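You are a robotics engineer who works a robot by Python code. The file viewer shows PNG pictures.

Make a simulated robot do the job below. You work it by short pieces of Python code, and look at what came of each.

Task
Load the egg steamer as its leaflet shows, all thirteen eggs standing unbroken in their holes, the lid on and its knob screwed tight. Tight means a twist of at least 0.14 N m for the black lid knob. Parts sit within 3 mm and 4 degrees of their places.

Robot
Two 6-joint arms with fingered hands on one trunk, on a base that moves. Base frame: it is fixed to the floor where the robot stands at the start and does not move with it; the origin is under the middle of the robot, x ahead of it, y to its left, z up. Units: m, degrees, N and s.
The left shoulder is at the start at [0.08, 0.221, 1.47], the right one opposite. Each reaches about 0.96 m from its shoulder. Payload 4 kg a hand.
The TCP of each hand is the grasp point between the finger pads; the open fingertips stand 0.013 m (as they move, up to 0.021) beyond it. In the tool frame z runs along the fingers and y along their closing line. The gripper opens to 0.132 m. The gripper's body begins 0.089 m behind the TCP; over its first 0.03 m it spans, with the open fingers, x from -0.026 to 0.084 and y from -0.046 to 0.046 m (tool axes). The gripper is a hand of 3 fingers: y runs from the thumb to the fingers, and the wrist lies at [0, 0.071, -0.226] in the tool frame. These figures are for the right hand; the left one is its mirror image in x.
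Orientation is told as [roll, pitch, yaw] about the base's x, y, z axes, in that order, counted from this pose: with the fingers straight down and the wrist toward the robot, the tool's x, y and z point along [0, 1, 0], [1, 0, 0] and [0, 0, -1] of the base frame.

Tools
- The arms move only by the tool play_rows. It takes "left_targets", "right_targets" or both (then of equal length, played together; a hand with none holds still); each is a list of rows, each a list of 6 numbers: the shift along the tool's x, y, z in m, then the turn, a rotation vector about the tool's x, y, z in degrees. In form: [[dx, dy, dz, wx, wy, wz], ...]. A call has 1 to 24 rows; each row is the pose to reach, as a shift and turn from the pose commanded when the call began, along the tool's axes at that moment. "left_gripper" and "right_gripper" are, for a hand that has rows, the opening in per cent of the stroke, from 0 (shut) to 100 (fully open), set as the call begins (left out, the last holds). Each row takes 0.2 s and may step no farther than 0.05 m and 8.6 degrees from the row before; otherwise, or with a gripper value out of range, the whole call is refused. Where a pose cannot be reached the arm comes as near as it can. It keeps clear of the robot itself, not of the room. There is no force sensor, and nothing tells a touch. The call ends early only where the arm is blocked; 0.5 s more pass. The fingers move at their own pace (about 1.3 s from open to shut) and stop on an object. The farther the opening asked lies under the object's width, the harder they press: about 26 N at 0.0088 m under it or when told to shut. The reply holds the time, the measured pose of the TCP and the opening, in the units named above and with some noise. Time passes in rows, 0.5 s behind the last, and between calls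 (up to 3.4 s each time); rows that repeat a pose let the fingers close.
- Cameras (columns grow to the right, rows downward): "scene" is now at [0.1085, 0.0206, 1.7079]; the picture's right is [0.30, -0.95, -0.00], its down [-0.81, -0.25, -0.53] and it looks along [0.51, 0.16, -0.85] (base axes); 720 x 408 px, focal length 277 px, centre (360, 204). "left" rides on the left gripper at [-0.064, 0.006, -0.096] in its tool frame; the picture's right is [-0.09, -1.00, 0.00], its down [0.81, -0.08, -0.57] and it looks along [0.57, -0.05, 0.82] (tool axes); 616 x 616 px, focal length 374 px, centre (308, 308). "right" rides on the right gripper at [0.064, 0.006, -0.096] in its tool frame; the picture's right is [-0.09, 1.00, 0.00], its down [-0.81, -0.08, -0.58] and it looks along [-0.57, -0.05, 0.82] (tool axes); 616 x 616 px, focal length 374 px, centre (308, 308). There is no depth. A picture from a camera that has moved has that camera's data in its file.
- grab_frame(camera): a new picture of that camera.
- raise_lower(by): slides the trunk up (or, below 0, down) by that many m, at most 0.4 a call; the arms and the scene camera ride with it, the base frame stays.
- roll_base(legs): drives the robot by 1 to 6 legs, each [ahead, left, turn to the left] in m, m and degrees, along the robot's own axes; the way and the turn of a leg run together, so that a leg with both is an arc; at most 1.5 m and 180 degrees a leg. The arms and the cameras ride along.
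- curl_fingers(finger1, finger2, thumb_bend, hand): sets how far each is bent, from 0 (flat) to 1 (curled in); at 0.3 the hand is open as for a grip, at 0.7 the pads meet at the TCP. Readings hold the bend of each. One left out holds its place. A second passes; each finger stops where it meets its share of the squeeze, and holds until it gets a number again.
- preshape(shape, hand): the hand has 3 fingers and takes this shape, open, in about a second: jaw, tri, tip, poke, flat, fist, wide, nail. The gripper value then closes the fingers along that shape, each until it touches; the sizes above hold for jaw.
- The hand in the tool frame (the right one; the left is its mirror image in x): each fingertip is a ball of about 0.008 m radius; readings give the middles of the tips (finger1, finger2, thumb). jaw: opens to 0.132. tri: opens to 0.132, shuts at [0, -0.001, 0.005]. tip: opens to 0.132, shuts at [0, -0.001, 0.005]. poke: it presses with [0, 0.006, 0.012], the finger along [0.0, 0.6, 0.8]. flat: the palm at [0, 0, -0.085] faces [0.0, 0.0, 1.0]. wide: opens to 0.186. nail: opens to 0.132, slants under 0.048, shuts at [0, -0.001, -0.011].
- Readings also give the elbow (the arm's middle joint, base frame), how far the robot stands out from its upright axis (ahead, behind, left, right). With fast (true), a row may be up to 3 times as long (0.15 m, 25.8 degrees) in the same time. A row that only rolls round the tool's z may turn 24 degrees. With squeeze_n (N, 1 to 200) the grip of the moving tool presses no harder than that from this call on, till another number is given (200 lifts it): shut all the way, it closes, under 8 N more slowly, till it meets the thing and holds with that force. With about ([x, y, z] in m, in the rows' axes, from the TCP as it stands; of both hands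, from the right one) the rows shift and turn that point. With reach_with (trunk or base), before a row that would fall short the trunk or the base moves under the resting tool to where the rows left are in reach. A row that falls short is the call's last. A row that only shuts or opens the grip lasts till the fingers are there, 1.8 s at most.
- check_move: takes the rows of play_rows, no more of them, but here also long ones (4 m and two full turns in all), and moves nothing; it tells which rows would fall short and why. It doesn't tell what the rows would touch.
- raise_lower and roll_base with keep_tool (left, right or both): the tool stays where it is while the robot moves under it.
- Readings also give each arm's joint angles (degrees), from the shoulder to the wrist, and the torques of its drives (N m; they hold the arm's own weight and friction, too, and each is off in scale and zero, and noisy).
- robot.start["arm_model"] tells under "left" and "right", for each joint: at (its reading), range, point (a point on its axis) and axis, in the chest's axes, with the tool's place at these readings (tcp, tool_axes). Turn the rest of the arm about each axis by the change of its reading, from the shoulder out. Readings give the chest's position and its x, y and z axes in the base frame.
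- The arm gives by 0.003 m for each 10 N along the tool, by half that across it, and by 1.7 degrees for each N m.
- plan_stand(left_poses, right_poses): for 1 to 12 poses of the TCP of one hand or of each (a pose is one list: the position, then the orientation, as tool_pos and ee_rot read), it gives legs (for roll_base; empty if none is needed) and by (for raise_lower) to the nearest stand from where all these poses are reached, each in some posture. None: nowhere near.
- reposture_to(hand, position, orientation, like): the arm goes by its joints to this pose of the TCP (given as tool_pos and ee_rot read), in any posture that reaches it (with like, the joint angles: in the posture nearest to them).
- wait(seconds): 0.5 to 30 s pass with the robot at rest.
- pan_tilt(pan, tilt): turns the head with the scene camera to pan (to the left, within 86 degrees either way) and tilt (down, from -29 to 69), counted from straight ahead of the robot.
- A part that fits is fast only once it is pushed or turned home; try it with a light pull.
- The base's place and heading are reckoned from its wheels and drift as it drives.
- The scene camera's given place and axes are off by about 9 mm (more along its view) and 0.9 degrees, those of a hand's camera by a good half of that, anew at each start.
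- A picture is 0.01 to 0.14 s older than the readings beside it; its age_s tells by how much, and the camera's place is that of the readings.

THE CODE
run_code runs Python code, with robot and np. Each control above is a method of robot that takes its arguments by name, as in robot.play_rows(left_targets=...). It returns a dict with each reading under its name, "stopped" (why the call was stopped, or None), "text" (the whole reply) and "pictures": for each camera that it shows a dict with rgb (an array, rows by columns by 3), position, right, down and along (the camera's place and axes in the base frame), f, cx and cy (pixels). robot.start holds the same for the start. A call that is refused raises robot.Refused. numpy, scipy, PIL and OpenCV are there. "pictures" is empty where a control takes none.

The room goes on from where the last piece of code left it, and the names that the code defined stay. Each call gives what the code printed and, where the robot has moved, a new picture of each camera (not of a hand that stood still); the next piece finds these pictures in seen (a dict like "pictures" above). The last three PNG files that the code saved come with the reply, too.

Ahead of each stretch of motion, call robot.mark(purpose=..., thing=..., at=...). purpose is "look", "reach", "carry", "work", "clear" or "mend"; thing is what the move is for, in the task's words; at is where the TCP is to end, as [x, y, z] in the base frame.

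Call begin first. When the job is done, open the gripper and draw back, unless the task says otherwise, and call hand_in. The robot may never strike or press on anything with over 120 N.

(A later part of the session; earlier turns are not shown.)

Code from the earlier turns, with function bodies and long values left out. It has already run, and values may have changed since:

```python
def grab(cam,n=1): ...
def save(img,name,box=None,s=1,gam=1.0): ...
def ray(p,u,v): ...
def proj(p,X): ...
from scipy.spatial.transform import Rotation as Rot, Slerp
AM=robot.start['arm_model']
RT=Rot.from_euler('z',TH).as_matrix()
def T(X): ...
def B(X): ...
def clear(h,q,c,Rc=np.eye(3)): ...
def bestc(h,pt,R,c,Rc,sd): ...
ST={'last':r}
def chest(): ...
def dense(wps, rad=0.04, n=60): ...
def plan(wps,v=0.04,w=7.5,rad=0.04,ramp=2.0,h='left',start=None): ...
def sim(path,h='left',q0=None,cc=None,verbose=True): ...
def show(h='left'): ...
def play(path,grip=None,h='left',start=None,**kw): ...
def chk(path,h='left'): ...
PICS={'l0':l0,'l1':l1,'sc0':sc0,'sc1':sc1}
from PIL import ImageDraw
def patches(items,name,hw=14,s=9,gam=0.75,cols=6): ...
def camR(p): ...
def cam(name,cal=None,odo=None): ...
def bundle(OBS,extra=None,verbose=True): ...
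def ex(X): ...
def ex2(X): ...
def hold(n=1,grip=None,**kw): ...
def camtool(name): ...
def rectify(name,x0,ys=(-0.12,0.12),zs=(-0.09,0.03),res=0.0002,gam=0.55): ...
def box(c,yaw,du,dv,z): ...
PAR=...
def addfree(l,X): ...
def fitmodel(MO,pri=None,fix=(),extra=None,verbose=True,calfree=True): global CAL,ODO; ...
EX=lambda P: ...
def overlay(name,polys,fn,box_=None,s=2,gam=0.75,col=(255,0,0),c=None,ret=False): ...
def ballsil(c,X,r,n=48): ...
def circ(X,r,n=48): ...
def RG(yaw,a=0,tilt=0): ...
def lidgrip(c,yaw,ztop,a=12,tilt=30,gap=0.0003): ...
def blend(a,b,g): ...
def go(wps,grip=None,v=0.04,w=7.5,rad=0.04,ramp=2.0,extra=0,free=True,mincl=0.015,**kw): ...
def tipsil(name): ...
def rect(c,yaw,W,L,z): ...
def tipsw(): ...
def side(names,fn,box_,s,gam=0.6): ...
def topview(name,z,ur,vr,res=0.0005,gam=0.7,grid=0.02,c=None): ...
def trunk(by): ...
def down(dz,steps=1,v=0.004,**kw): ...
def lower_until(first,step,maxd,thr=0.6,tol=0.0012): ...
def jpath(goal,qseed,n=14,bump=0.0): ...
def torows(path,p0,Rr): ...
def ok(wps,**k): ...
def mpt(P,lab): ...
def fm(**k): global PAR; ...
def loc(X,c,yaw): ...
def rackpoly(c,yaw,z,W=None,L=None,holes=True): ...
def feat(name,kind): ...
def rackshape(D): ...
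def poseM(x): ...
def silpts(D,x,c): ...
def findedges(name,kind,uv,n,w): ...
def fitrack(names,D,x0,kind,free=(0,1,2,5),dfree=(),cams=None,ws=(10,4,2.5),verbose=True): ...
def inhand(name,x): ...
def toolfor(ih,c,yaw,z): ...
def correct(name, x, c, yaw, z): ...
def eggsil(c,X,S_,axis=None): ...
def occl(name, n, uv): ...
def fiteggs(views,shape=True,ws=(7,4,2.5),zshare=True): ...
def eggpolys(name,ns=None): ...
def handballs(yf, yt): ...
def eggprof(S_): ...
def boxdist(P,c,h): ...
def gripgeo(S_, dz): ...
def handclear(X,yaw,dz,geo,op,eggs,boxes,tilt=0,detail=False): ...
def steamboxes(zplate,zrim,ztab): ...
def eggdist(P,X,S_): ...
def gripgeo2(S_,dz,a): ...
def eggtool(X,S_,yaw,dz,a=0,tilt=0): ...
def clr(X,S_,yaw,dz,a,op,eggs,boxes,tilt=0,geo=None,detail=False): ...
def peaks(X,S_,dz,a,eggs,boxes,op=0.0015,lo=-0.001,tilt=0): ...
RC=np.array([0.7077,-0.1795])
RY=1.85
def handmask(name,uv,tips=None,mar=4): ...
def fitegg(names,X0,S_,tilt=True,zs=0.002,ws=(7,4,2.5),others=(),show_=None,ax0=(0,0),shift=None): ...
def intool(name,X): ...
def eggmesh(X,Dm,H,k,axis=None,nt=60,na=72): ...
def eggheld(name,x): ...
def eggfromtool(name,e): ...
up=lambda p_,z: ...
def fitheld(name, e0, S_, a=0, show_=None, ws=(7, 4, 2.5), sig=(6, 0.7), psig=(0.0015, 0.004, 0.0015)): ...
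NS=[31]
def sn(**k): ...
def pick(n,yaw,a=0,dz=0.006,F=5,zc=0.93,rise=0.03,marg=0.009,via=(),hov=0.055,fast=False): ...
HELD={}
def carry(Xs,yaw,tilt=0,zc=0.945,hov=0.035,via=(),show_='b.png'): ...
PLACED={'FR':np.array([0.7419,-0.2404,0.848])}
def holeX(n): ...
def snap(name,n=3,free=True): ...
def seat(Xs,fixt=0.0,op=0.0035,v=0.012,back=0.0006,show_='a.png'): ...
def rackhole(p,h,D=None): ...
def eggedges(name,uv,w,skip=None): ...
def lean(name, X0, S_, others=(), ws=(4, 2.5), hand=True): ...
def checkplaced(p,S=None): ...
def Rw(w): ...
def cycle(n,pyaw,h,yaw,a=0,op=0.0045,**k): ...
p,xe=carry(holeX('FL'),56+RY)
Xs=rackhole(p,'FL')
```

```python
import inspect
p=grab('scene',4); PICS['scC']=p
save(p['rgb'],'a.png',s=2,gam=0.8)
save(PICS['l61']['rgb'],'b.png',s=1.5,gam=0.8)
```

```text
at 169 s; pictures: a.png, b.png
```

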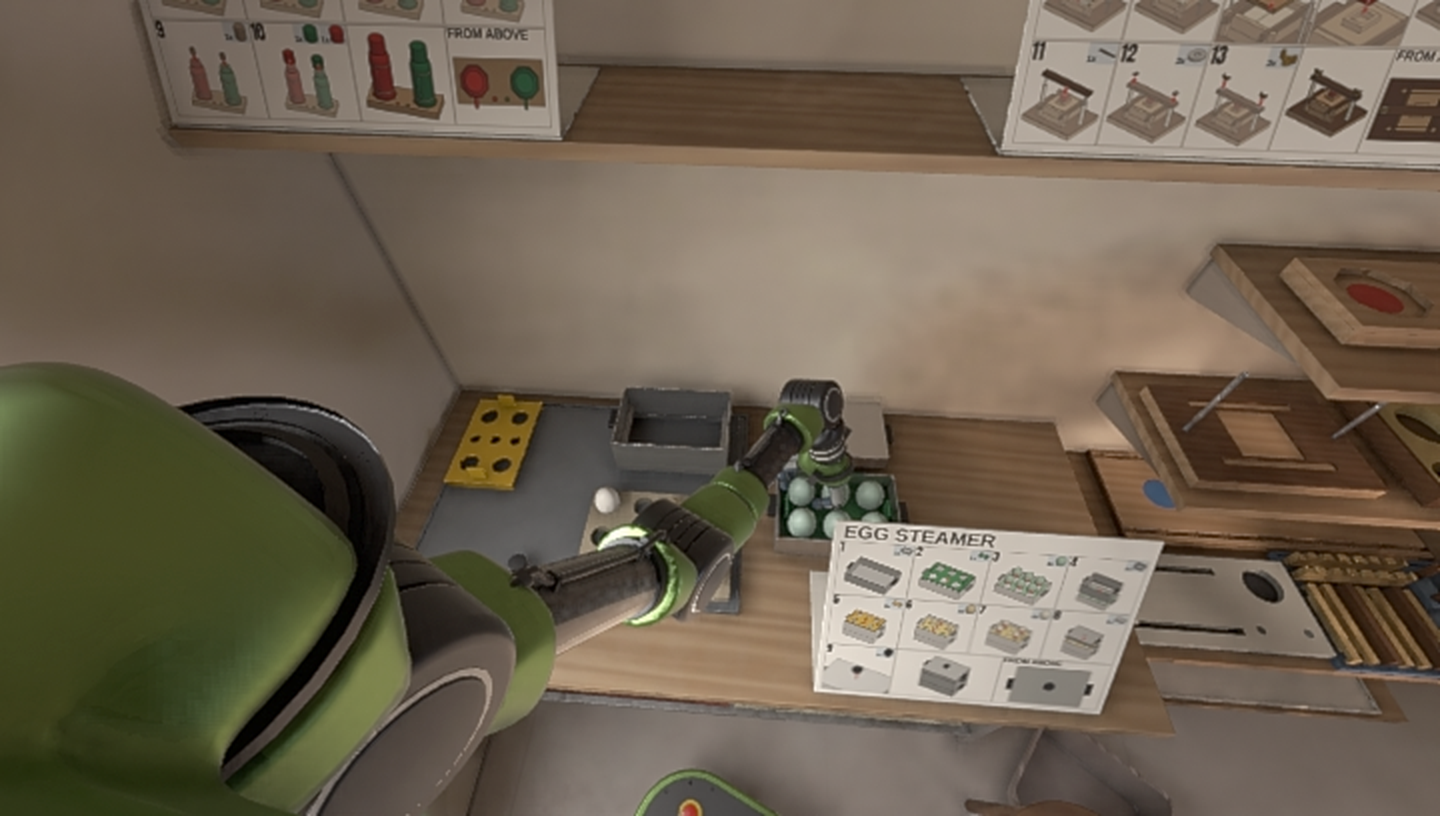

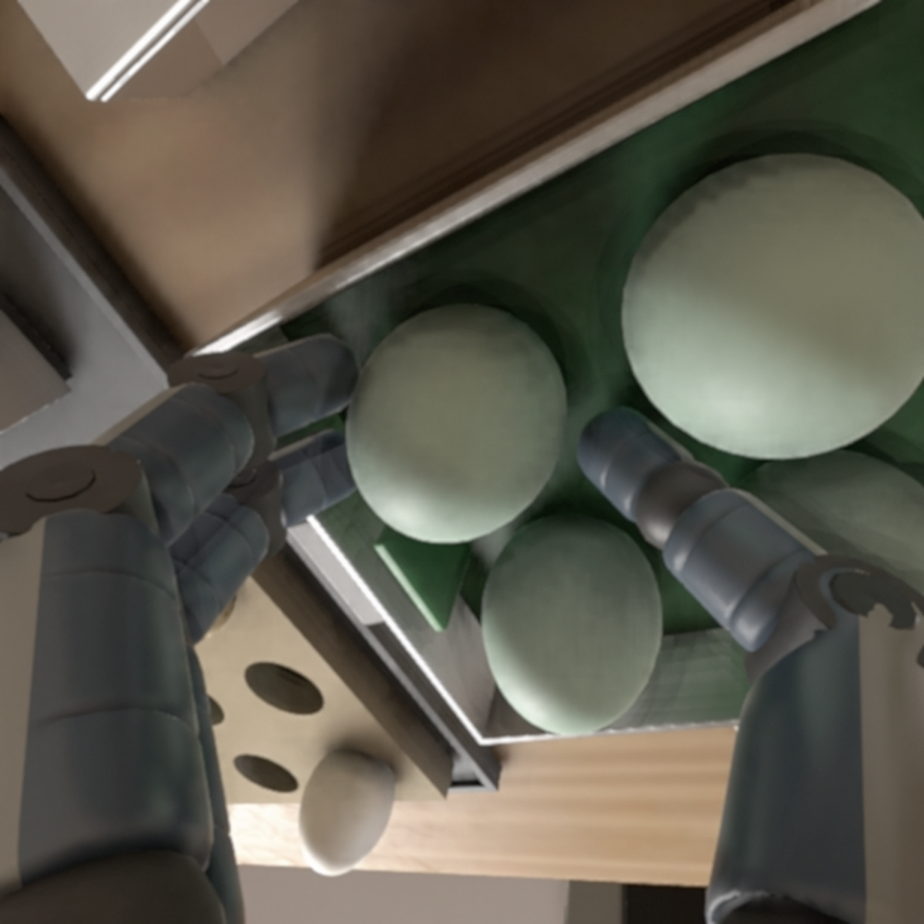

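```python
p=grab('scene',12); PICS['scC']=p
save(p['rgb'],'a.png',box=(400,250,590,365),s=8,gam=0.9)
save(p['rgb'],'b.png',box=(210,180,390,310),s=8,gam=0.7)
# which stored hand pictures show the tier best
out=[]
for n in PICS:
    if n[0]!='l': continue
    c=cam(n); P=np.array(rect((PAR['Tu'],PAR['Tv']),PAR['Ty'],PAR['W'],PAR['L'],PAR['Tz']))
    if ((P-c['position'])@c['along']).min()<0.03: continue
    uv=proj(c,P); ins=((uv>0)&(uv<616)).all(1).sum()
    if ins>=3: out.append((n,int(ins),c['position'].round(3)))
for o in out: print(o)
```

```text
('l0', 3, array([0.702, 0.068, 1.029]))
('l1', 5, array([0.592, 0.222, 1.128]))
('l18', 5, array([0.704, 0.418, 1.036]))
at 169 s; pictures: a.png, b.png
```

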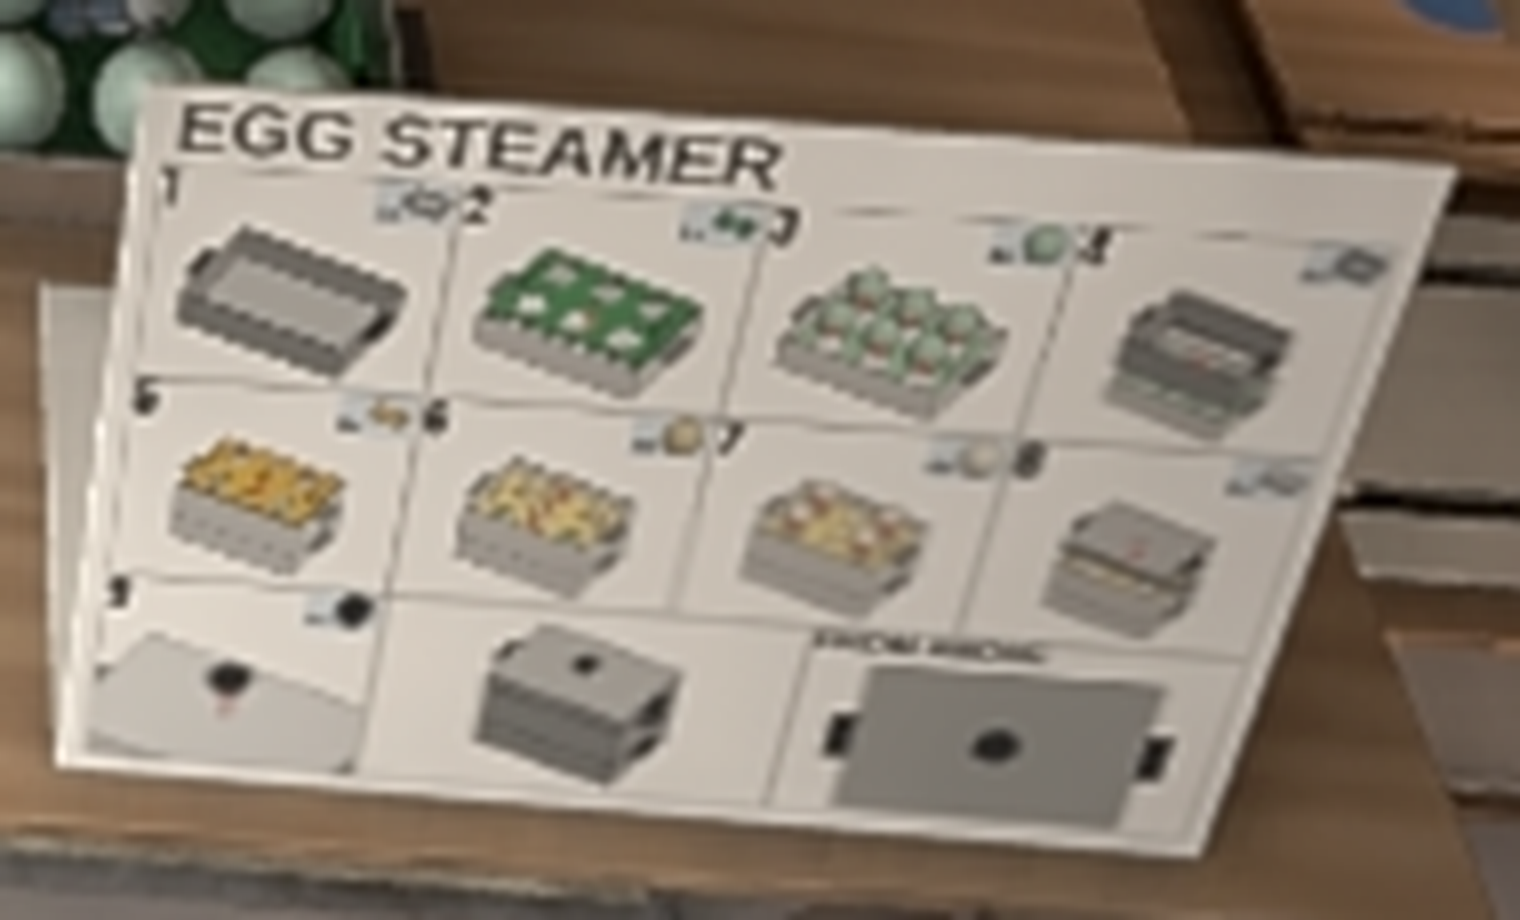

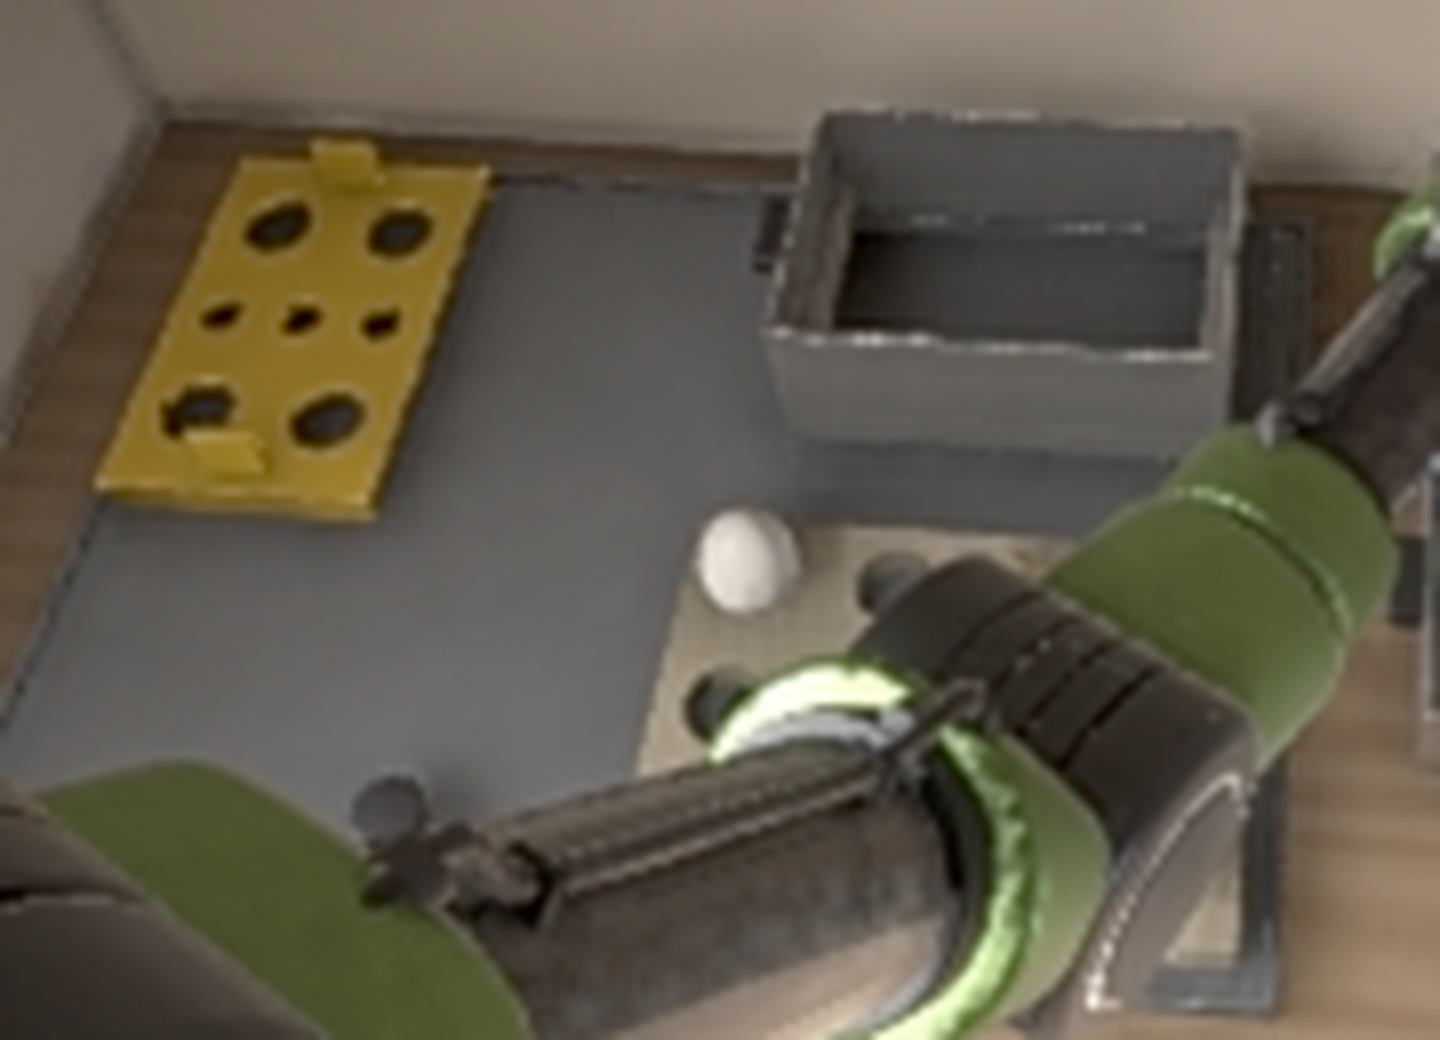

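```python
tc=(PAR['Tu'],PAR['Tv'])
for n,f in (('l0','a.png'),('l1','b.png'),('l18','c.png')):
    overlay(n,[rect(tc,PAR['Ty'],PAR['W'],PAR['L'],PAR['Tz']),rect(tc,PAR['Ty'],PAR['W'],PAR['L'],PAR['Tb'])],f,s=2,gam=0.65)
```

```text
at 169 s; pictures: a.png, b.png, c.png
```

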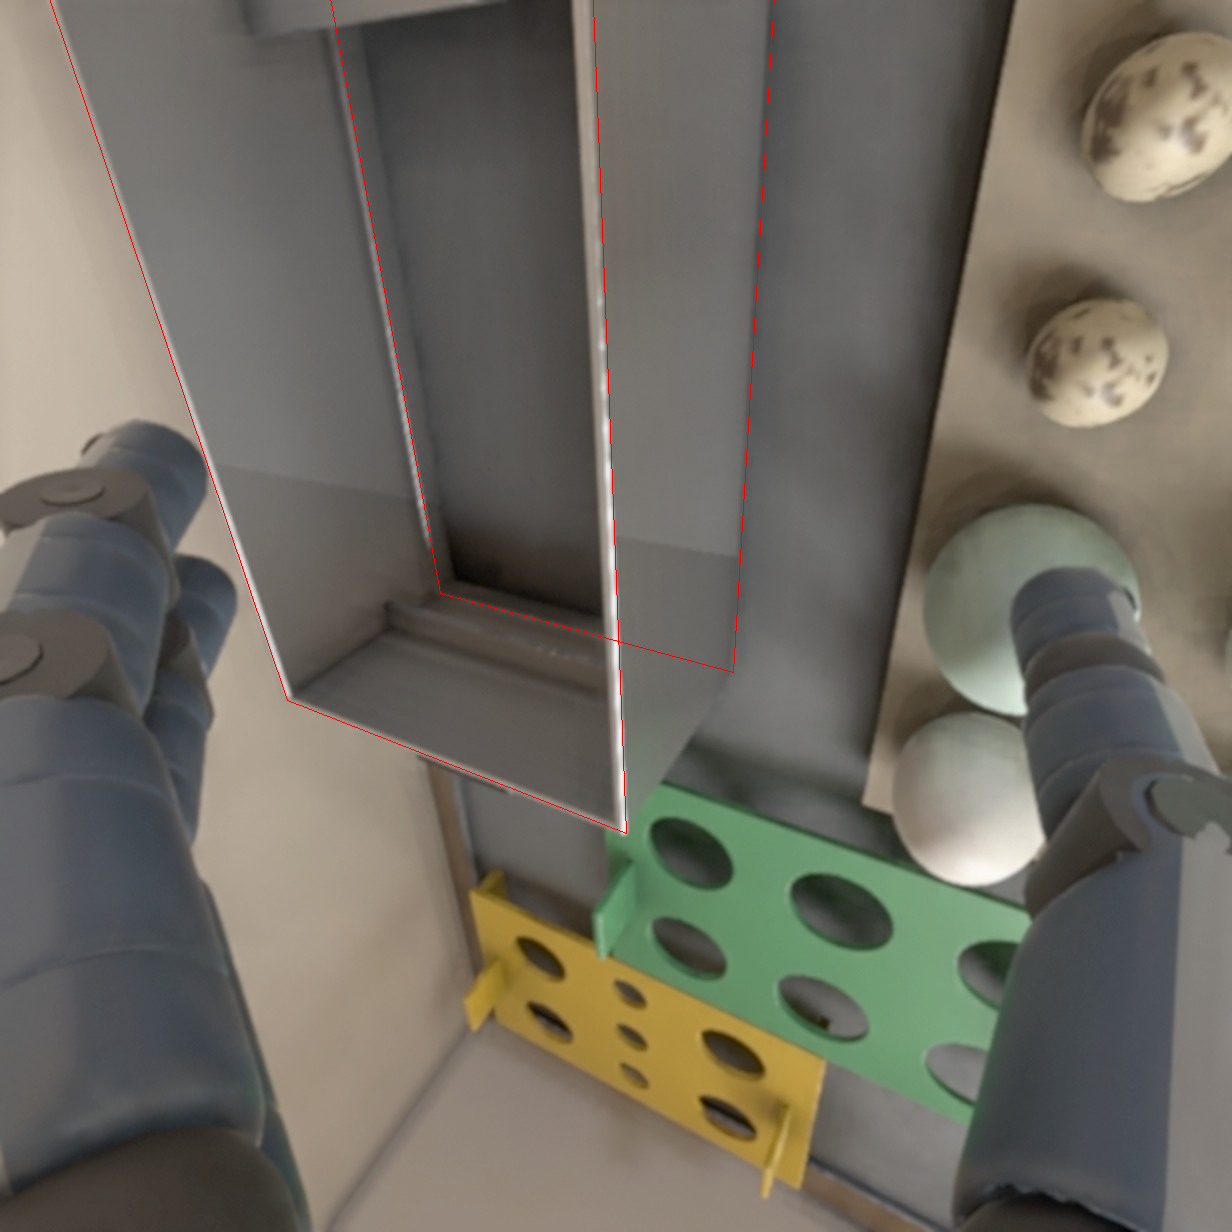

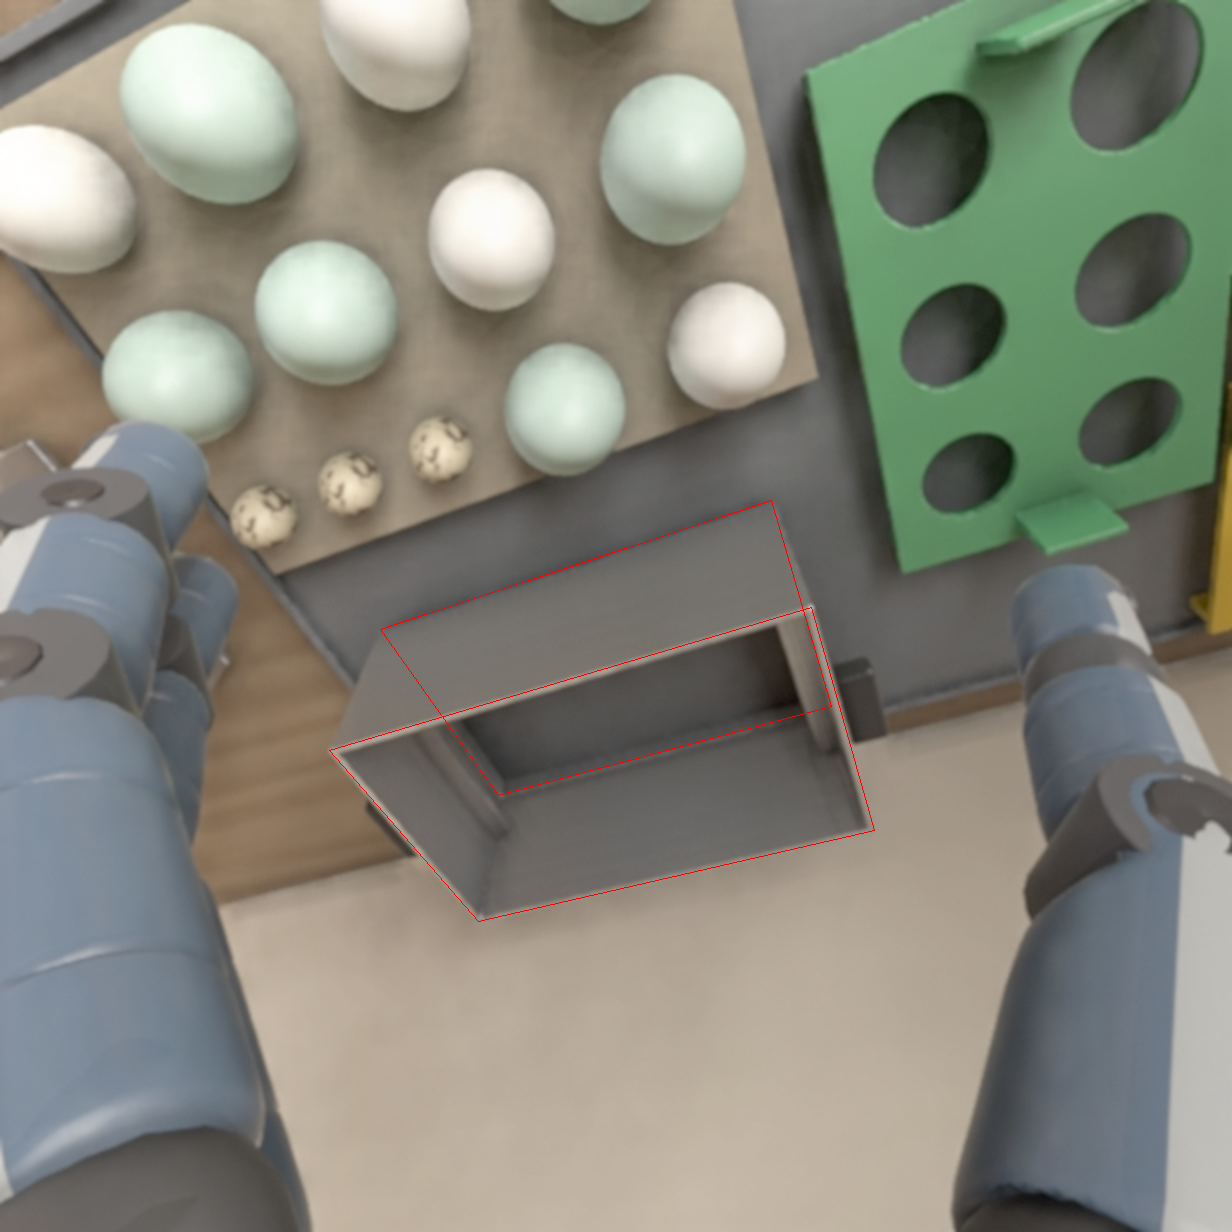

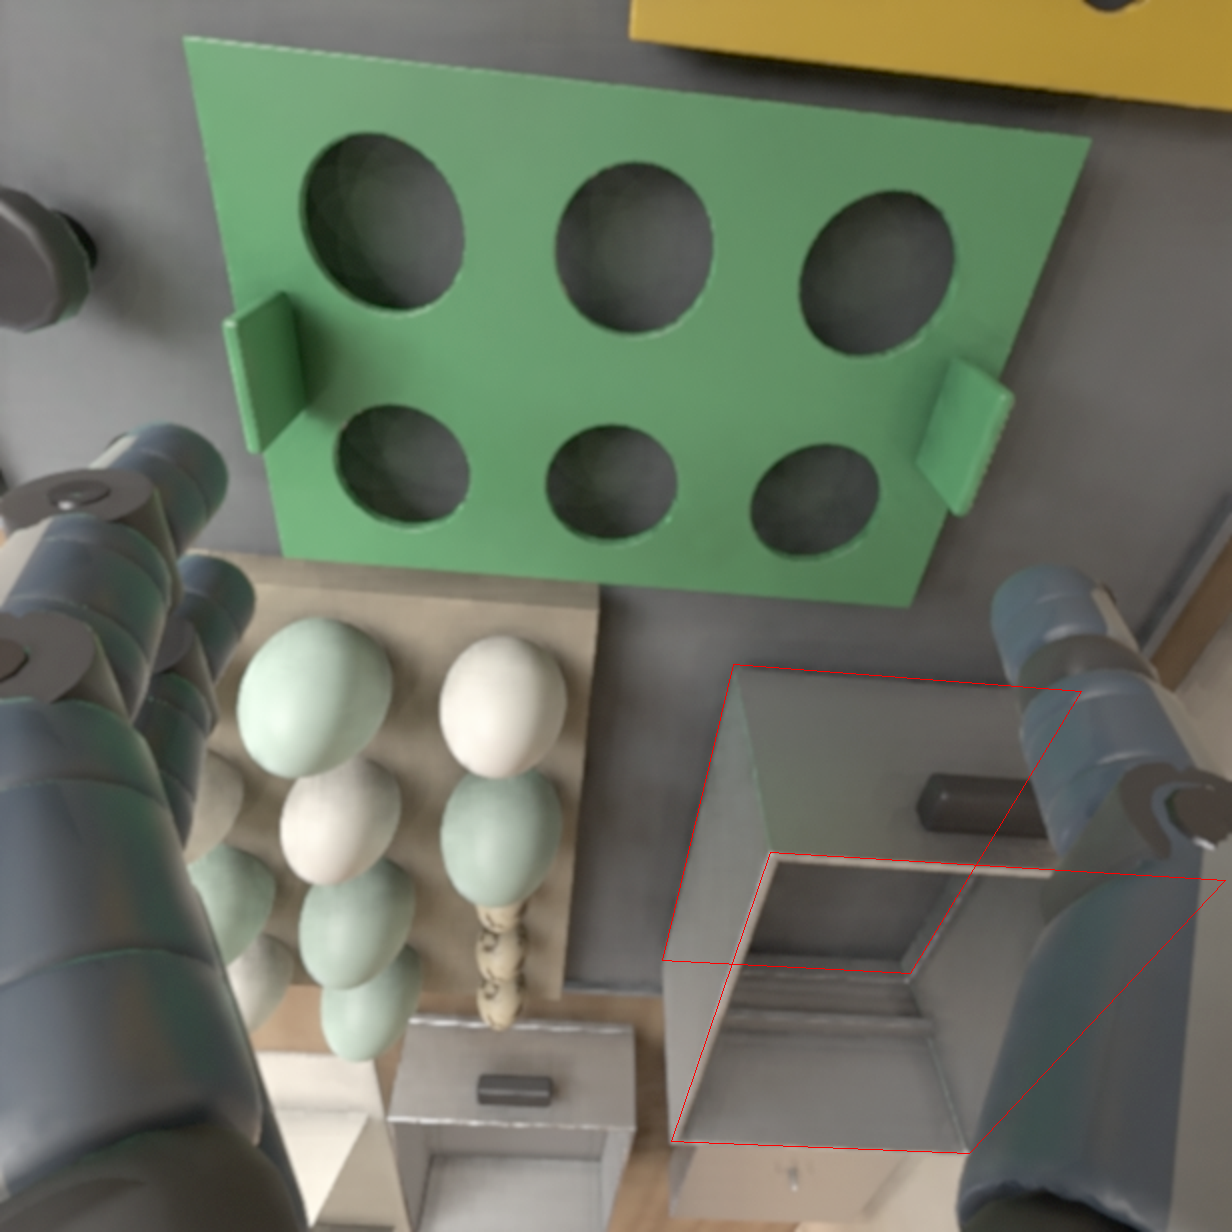

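```python
TC=np.array([PAR['Tu'],PAR['Tv']]); TY=PAR['Ty']; TZ=PAR['Tz']; W_,L_=PAR['W'],PAR['L']
def onplane(c,u,v,cen,yaw,axis,val):
    o,d=ray(c,u,v); Rz=Rot.from_euler('z',yaw,degrees=True).as_matrix(); o=Rz.T@(o-np.r_[cen,0]); d=Rz.T@d
    return (o+d*(val-o[axis])/d[axis]).round(4)
c=cam('l18')
print('handle',[onplane(c,u/2,v/2,TC,TY,1,L_/2+x) for u,v,x in ((928,774,0),(925,831,0.016),(918,800,0.016),(928,835,0))])
print('ledge',[onplane(c,u/2,v/2,TC,TY,1,-L_/2+x) for u,v,x in ((930,1035,0.003),(925,1020,0.013))], [onplane(c,u/2,v/2,TC,TY,0,W_/2-0.003) for u,v in ((930,1035),(927,1022),(915,985))])
c=cam('l0'); print('ledge l0',[onplane(c,u/2,v/2,TC,TY,0,W_/2-0.003) for u,v in ((390,630),(386,606),(400,600),(246,35),(240,0))])
c=cam('l1'); print('handle l1',[onplane(c,u/2,v/2,TC,TY,0,x) for u,v,x in ((866,668,-0.022),(886,738,0.022),(862,657,-0.022))])
overlay('l18',[],'a.png',box_=(420,360,560,460),s=8,gam=0.55)
overlay('l1',[],'b.png',box_=(380,290,470,400),s=9,gam=0.55)
def RW(yaw,a,tilt):   # pitch a about the wall's length, then lean about the wall's normal
    n=RT@np.array([np.cos(np.radians(yaw)),np.sin(np.radians(yaw)),0]); return Rot.from_rotvec(n*np.radians(tilt)).as_matrix()@RG(yaw,a)
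cc,Rc=chest(); q0=ST['last']['left_joint angles']
for tl in (0,-10,-20):
  for dz in (0,-0.08,-0.12,-0.16):
    o=[]
    for pt in (box(TC,TY,0,L_/2,0.847),box(TC,TY,0,L_/2,0.98),box(RC,RY,0,L_/2,0.894)):
        q,e=bestc('left',pt,RW(91.6,30,tl),cc+[0,0,dz],Rc,[q0]); o.append((q.round(0),round(e,1),round(clear('left',q,cc+[0,0,dz],Rc),3)))
    print(tl,dz,o)
print(RT.T@RW(91.6,30,-20)); print(AM['left']['range'])
```

```text
handle [array([-0.0104,  0.1067,  0.8608]), array([-0.0299,  0.1227,  0.8986]), array([-0.0281,  0.1227,  0.8872]), array([-0.0194,  0.1067,  0.8868])]
ledge [array([ 0.0691, -0.1037,  0.8445]), array([ 0.0639, -0.0937,  0.8419])] [array([ 0.068 , -0.1015,  0.8456]), array([ 0.068 , -0.1002,  0.8396]), array([ 0.068 , -0.1   ,  0.8198])]
ledge l0 [array([0.068 , 0.105 , 0.8449]), array([0.068 , 0.0937, 0.8442]), array([0.068 , 0.0951, 0.8362]), array([ 0.068 , -0.0929,  0.8472]), array([ 0.068 , -0.1006,  0.8464])]
handle l1 [array([-0.022 ,  0.1221,  0.8849]), array([0.022 , 0.1233, 0.8858]), array([-0.022 ,  0.1224,  0.8776])]
0 0 [(array([ 44.,  48.,   0.,  12.,  61., -85.,  51.]), 15.5, np.float64(0.397)), (array([  45.,   57.,    0.,   12.,   63., -101.,   62.]), 1.6, np.float64(0.434)), (array([ 15.,  13.,   0.,  73.,  70., -81.,  90.]), 0.0, np.float64(0.145))]
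0 -0.08 [(array([ 45.,  54.,   0.,  12.,  62., -95.,  58.]), 6.6, np.float64(0.388)), (array([  45.,   49.,    0.,   42.,   69., -111.,   83.]), 0.0, np.float64(0.377)), (array([ 15.,  13.,   0.,  87.,  69., -85., 102.]), 0.0, np.float64(0.145))]
0 -0.12 [(array([ 45.,  56.,   0.,  12.,  63., -99.,  61.]), 2.7, np.float64(0.385)), (array([  45.,   49.,    0.,   49.,   72., -113.,   90.]), 0.0, np.float64(0.368)), (array([ 15.,  13.,   0.,  93.,  68., -88., 108.]), 0.0, np.float64(0.145))]
0 -0.16 [(array([  45.,   54.,    0.,   24.,   65., -105.,   70.]), 0.0, np.float64(0.372)), (array([  45.,   49.,    0.,   55.,   74., -115.,   97.]), 0.0, np.float64(0.365)), (array([ 15.,  15.,   0.,  98.,  68., -90., 114.]), 0.0, np.float64(0.145))]
-10 0 [(array([ 45.,  47.,   0.,  12.,  63., -86.,  42.]), 11.7, np.float64(0.398)), (array([  46.,   46.,    0.,   35.,   67., -104.,   63.]), 0.0, np.float64(0.398)), (array([ 14.,   9.,   0.,  79.,  70., -77.,  81.]), 0.0, np.float64(0.136))]
-10 -0.08 [(array([ 46.,  52.,   0.,  12.,  64., -96.,  48.]), 2.5, np.float64(0.391)), (array([  46.,   42.,    0.,   54.,   71., -110.,   79.]), 0.0, np.float64(0.367)), (array([ 14.,   8.,   0.,  93.,  68., -82.,  94.]), 0.0, np.float64(0.136))]
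-10 -0.12 [(array([  46.,   47.,    0.,   29.,   66., -103.,   60.]), 0.0, np.float64(0.371)), (array([  46.,   43.,    0.,   60.,   74., -112.,   86.]), 0.0, np.float64(0.363)), (array([ 14.,   9.,   0.,  98.,  67., -84., 100.]), 0.0, np.float64(0.136))]
-10 -0.16 [(array([  46.,   43.,    0.,   43.,   68., -107.,   69.]), 0.0, np.float64(0.36)), (array([  46.,   44.,    0.,   64.,   76., -113.,   91.]), 0.0, np.float64(0.361)), (array([ 14.,  11.,   0., 103.,  67., -87., 106.]), 0.0, np.float64(0.136))]
-20 0 [(array([ 46.,  46.,   0.,  12.,  65., -86.,  32.]), 8.7, np.float64(0.399)), (array([  47.,   38.,    0.,   46.,   69., -104.,   58.]), 0.0, np.float64(0.383)), (array([ 14.,   5.,   0.,  83.,  71., -73.,  72.]), 0.0, np.float64(0.127))]
-20 -0.08 [(array([ 47.,  45.,   0.,  25.,  67., -98.,  44.]), 0.0, np.float64(0.377)), (array([  47.,   37.,    0.,   62.,   73., -108.,   73.]), 0.0, np.float64(0.363)), (array([ 14.,   4.,   0.,  96.,  68., -78.,  85.]), 0.0, np.float64(0.127))]
-20 -0.12 [(array([  47.,   39.,    0.,   43.,   69., -103.,   56.]), 0.0, np.float64(0.361)), (array([  47.,   38.,    0.,   68.,   75., -110.,   79.]), 0.0, np.float64(0.359)), (array([ 14.,   5.,   0., 102.,  67., -80.,  91.]), 0.0, np.float64(0.127))]
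-20 -0.16 [(array([  47.,   37.,    0.,   53.,   71., -106.,   64.]), 0.0, np.float64(0.355)), (array([  47.,   39.,    0.,   72.,   77., -111.,   85.]), 0.0, np.float64(0.358)), (array([ 14.,   7.,   0., 107.,  66., -83.,  97.]), 0.0, np.float64(0.127))]
[[-0.9393  0.1468  0.31  ]
 [-0.0262  0.8705 -0.4915]
 [-0.342  -0.4698 -0.8138]]
[[-107.0, 107.0], [-66.0, 124.0], [0.0, 0.0], [2.0, 147.0], [-164.0, 164.0], [-115.0, 115.0], [-172.0, 172.0]]
at 169 s; pictures: a.png, b.png
```

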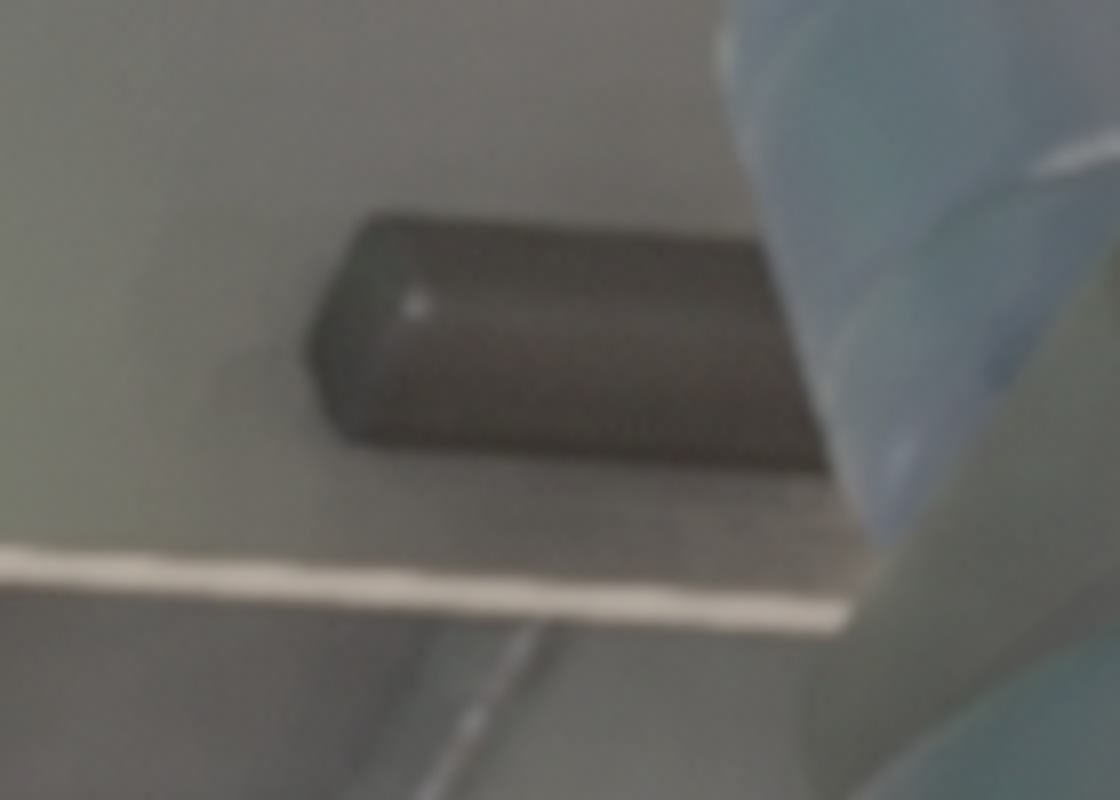

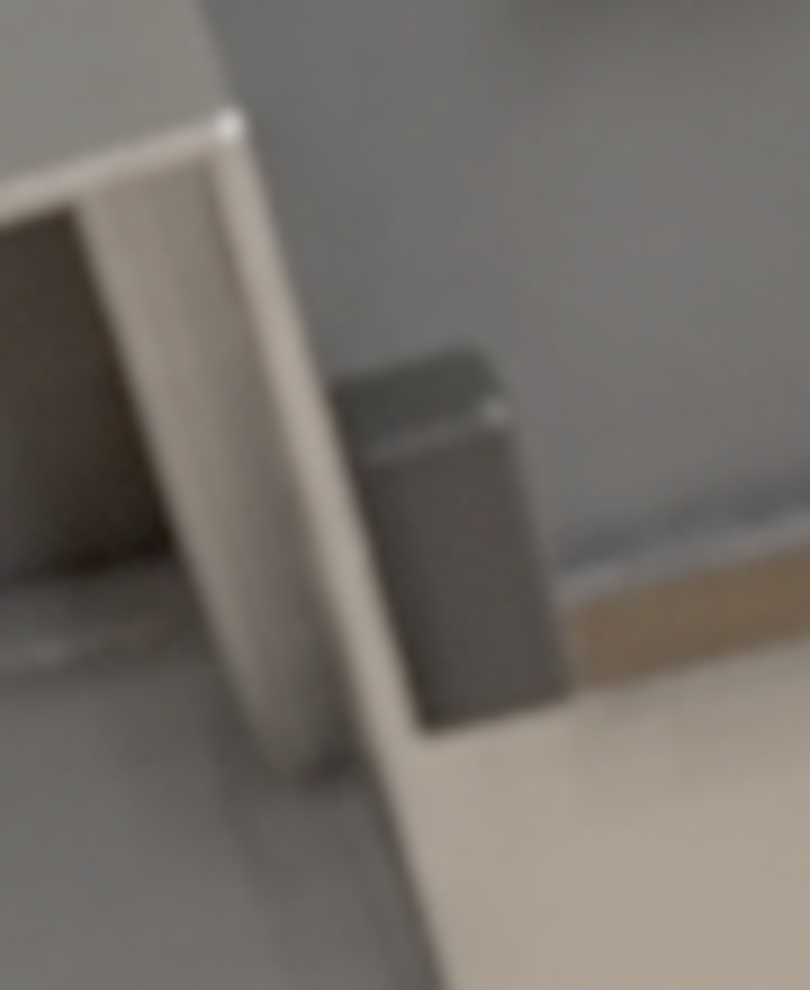

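```python
def tiergrip(c,yaw,zrim,a=27,depth=0.039,out=0.0):
    R=RG(90+yaw,a); return B(box(c,yaw,0,L_/2-0.0015+out,zrim-depth))-R@np.array([0,-0.0005,0.0045]),R
G=tiergrip(TC,TY,TZ)
for dz in (-0.15,-0.17,-0.19,-0.21):
    q,e=bestc('left',T(G[0]),G[1],cc+[0,0,dz],Rc,[q0]); print(dz,q.round(0),round(e,1))
c=ST['cmd']; side=c[1]@np.array([-0.0007,0.0016,0]); side[2]=0
robot.mark(purpose='clear',thing='green egg',at=list(map(float,c[0]+[0,0,0.085])))
r=go([(c[0]+side,c[1]),(c[0]+side+[0,0,0.085],c[1])],v=0.022,rad=0.002,mincl=0.012)
p=sn(); HELD.clear(); checkplaced(p)
save(PICS[p]['rgb'],'a.png',s=1.6,gam=0.8)
```

```text
-0.15 [  45.   50.    0.   33.   64. -106.   75.] 0.0
-0.17 [  45.   49.    0.   39.   65. -108.   79.] 0.0
-0.19 [  45.   48.    0.   44.   66. -110.   83.] 0.0
-0.21 [  45.   48.    0.   48.   67. -111.   87.] 0.0
rows 6 err 0.0 leaflet clear 0.082 jump 5 qend [  -6.   31.    0.   68.   27. -100.   90.] min [  -6.   31.    0.   52.   27. -100.   83.] max [ -6.  32.   0.  68.  27. -87.  90.]
t 170.5 TCP(table) [ 0.7364 -0.1189  0.9394] rpy(table) [ -0.2 -13.1  57.8] w 0.0486 q [-5.4, 30.0, 0.0, 68.7, 27.3, -99.7, 89.5] chest z 1.4689
  meas-cmd mm [ 1.  -0.1 -1.9] deg [-0.12 -0.15 -0.08] tips [[-0.0121, 0.0319, 0.0053], [0.0118, 0.0326, 0.0045], [-0.0005, -0.0332, 0.0041]] tq [-0.87, 17.78, -0.51, 6.75, 0.33, -0.12, 0.02]
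    FM lean -0.4 +- 0.7 about [-0.97 -0.25] at [ 0.7402 -0.1781  0.8476]
    NM lean 1.1 +- 0.4 about [-0.99 -0.13] at [ 0.6758 -0.1801  0.8473]
    NL lean -1.0 +- 0.7 about [-0.92  0.39] at [ 0.6735 -0.1175  0.8461]
    FL lean 0.4 +- 0.7 about [-0.69  0.73] at [ 0.7381 -0.1156  0.8468]
at 170 s; pictures: scene, left, a.png
```

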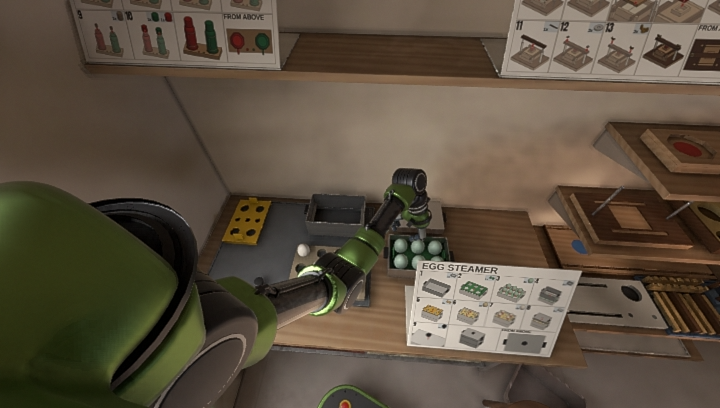

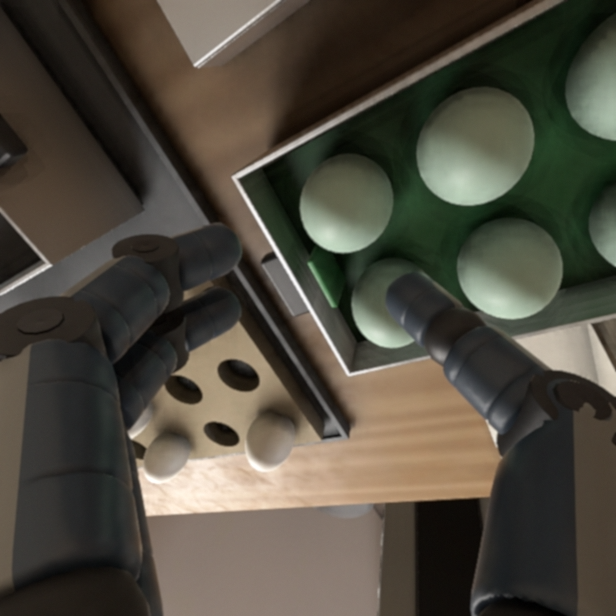

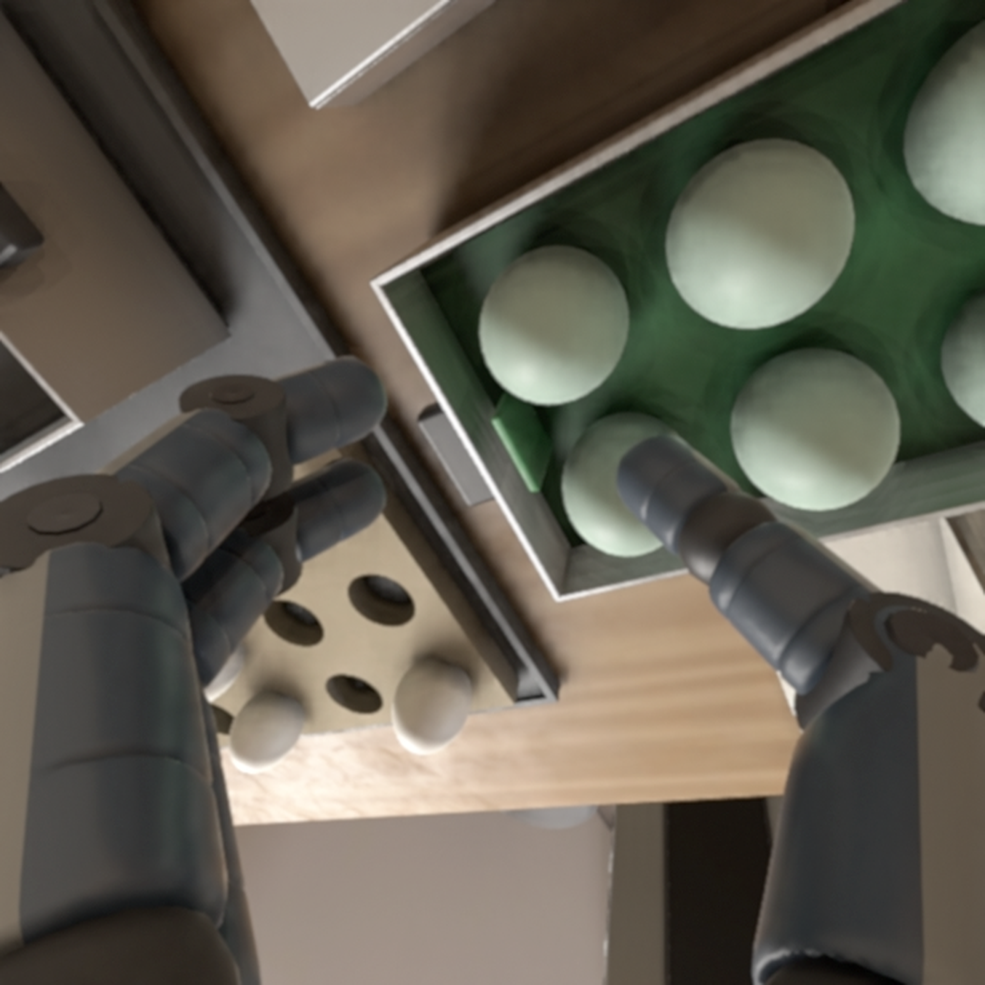

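```python
G=tiergrip(TC,TY,TZ,out=0.003); H=(G[0]+[0,0,0.16],G[1]); c=ST['cmd']
robot.mark(purpose='reach',thing='tier',at=list(map(float,G[0])))
mid=blend(c,H,0.25); Wp=[(up(mid[0],1.0),mid[1]),H]
assert ok(Wp,v=0.045,rad=0.06)
r=go(Wp,v=0.045,rad=0.06,ramp=2.5)
p=sn(); overlay(p,[rect(TC,TY,W_,L_,TZ),rect(TC,TY,W_,L_,PAR['Tb']),rect(RC,RY,W_,L_,0.8562)],'a.png',s=2,gam=0.7); print(p)
```

```text
rows 12 err 0.0 leaflet clear 0.108 jump 10 qend [  45.   49.    0.   37.   64. -108.   78.] min [  -5.   29.    0.   37.   28. -110.   78.] max [  45.   49.    0.   79.   64. -101.   91.]
t 173.5 TCP(table) [0.842  0.2442 1.0232] rpy(table) [-0.1 27.1 91.6] w 0.0488 q [45.0, 48.5, 0.0, 38.3, 64.7, -108.5, 78.0] chest z 1.4704
  meas-cmd mm [-0.4 -0.4  1.5] deg [-0.1  -0.09  0.05] tips [[-0.0121, 0.0319, 0.0053], [0.0118, 0.0326, 0.0045], [-0.0005, -0.0332, 0.0041]] tq [-0.24, 21.67, -0.53, 5.76, 0.78, -0.14, -0.07]
l63
at 173 s; pictures: scene, left, a.png
```

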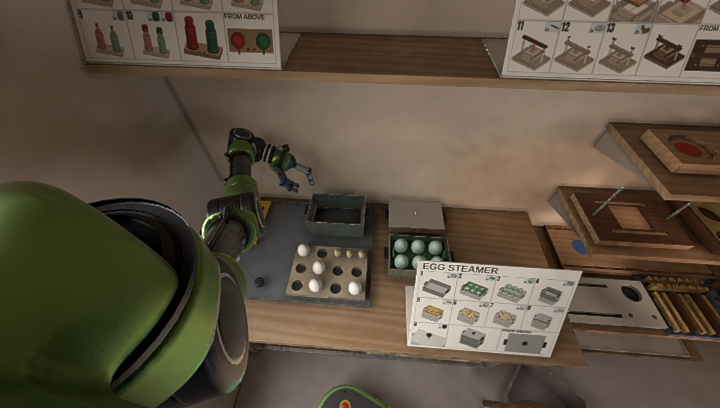

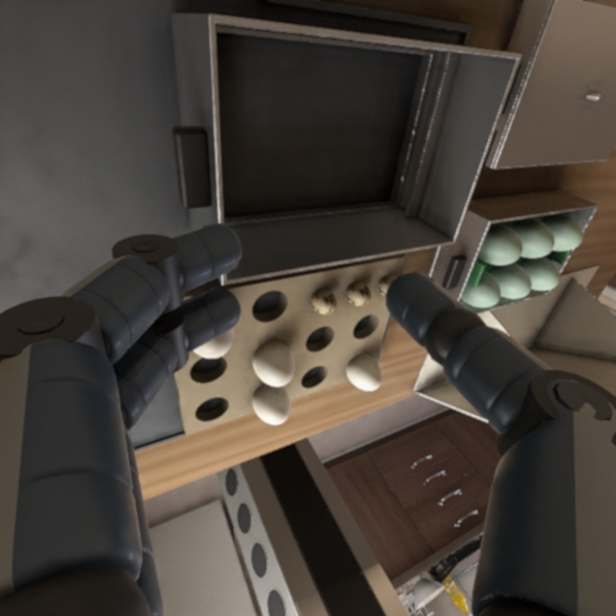

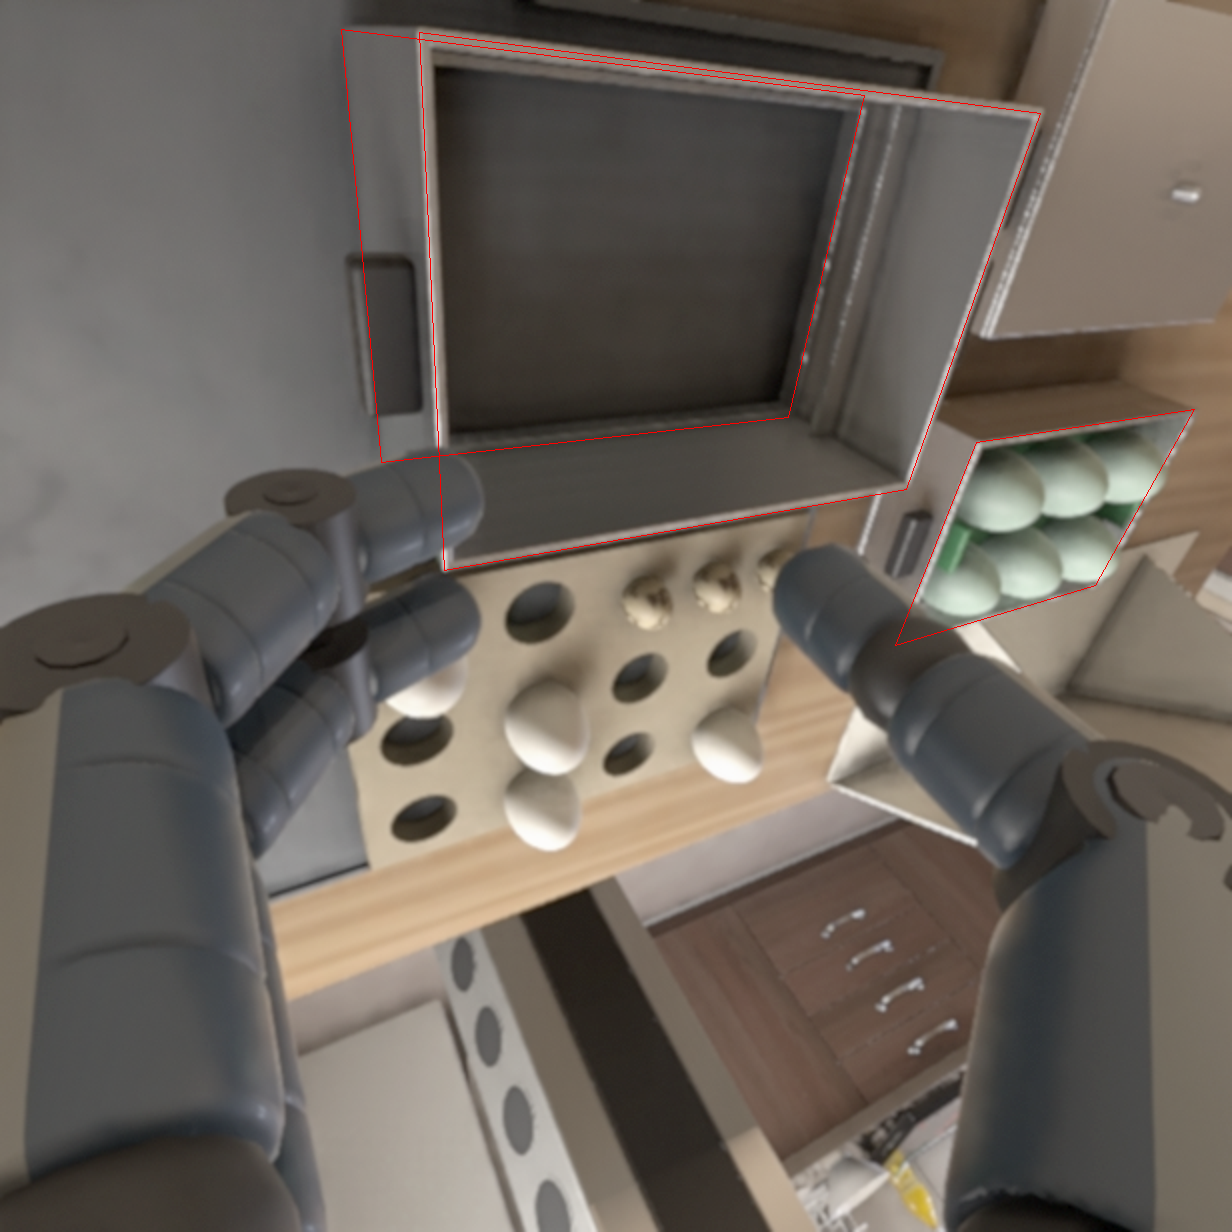

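```python
PICS['scD']=grab('scene',10)
def camfor(tool):
    tp,tR=tool; ct=camtool('l63'); R=RT.T@tR
    return dict(position=T(tp)+R@ct['position'],right=R@ct['right'],down=R@ct['down'],along=R@ct['along'],f=ct['f'],cx=308,cy=308)
def seg(P,n=30):
    out=[]
    for a,b in zip(P,P[1:]):
        pts=[a+(b-a)*t for t in np.linspace(0,1,n)]; out+=[[x,y] for x,y in zip(pts,pts[1:])]
    return out
Gp=tiergrip(RC,RY,0.9437+0.012); c=camfor(Gp); print(c['position'])
pl=seg(rect(RC,RY,W_,L_,0.9557))+seg(rect(RC,RY,W_,L_,0.8682))
im=overlay('l63',pl,None,s=1.5,c=c,ret=True); d=ImageDraw.Draw(im)
for a,b in seg(rect(RC,RY,W_,L_,0.8562)):
    if min((a-c['position'])@c['along'],(b-c['position'])@c['along'])>0.01: d.line([tuple(proj(c,a)*1.5),tuple(proj(c,b)*1.5)],fill=(0,255,0))
im.save('a.png')
overlay('scD',[rect(TC,TY,W_,L_,TZ),rect(RC,RY,W_,L_,0.8562),rect(RC,RY,W_,L_,0.9437)],'b.png',box_=(280,180,480,310),s=7)
```

```text
[ 0.77   -0.0172  1.0026]
at 173 s; pictures: a.png, b.png
```

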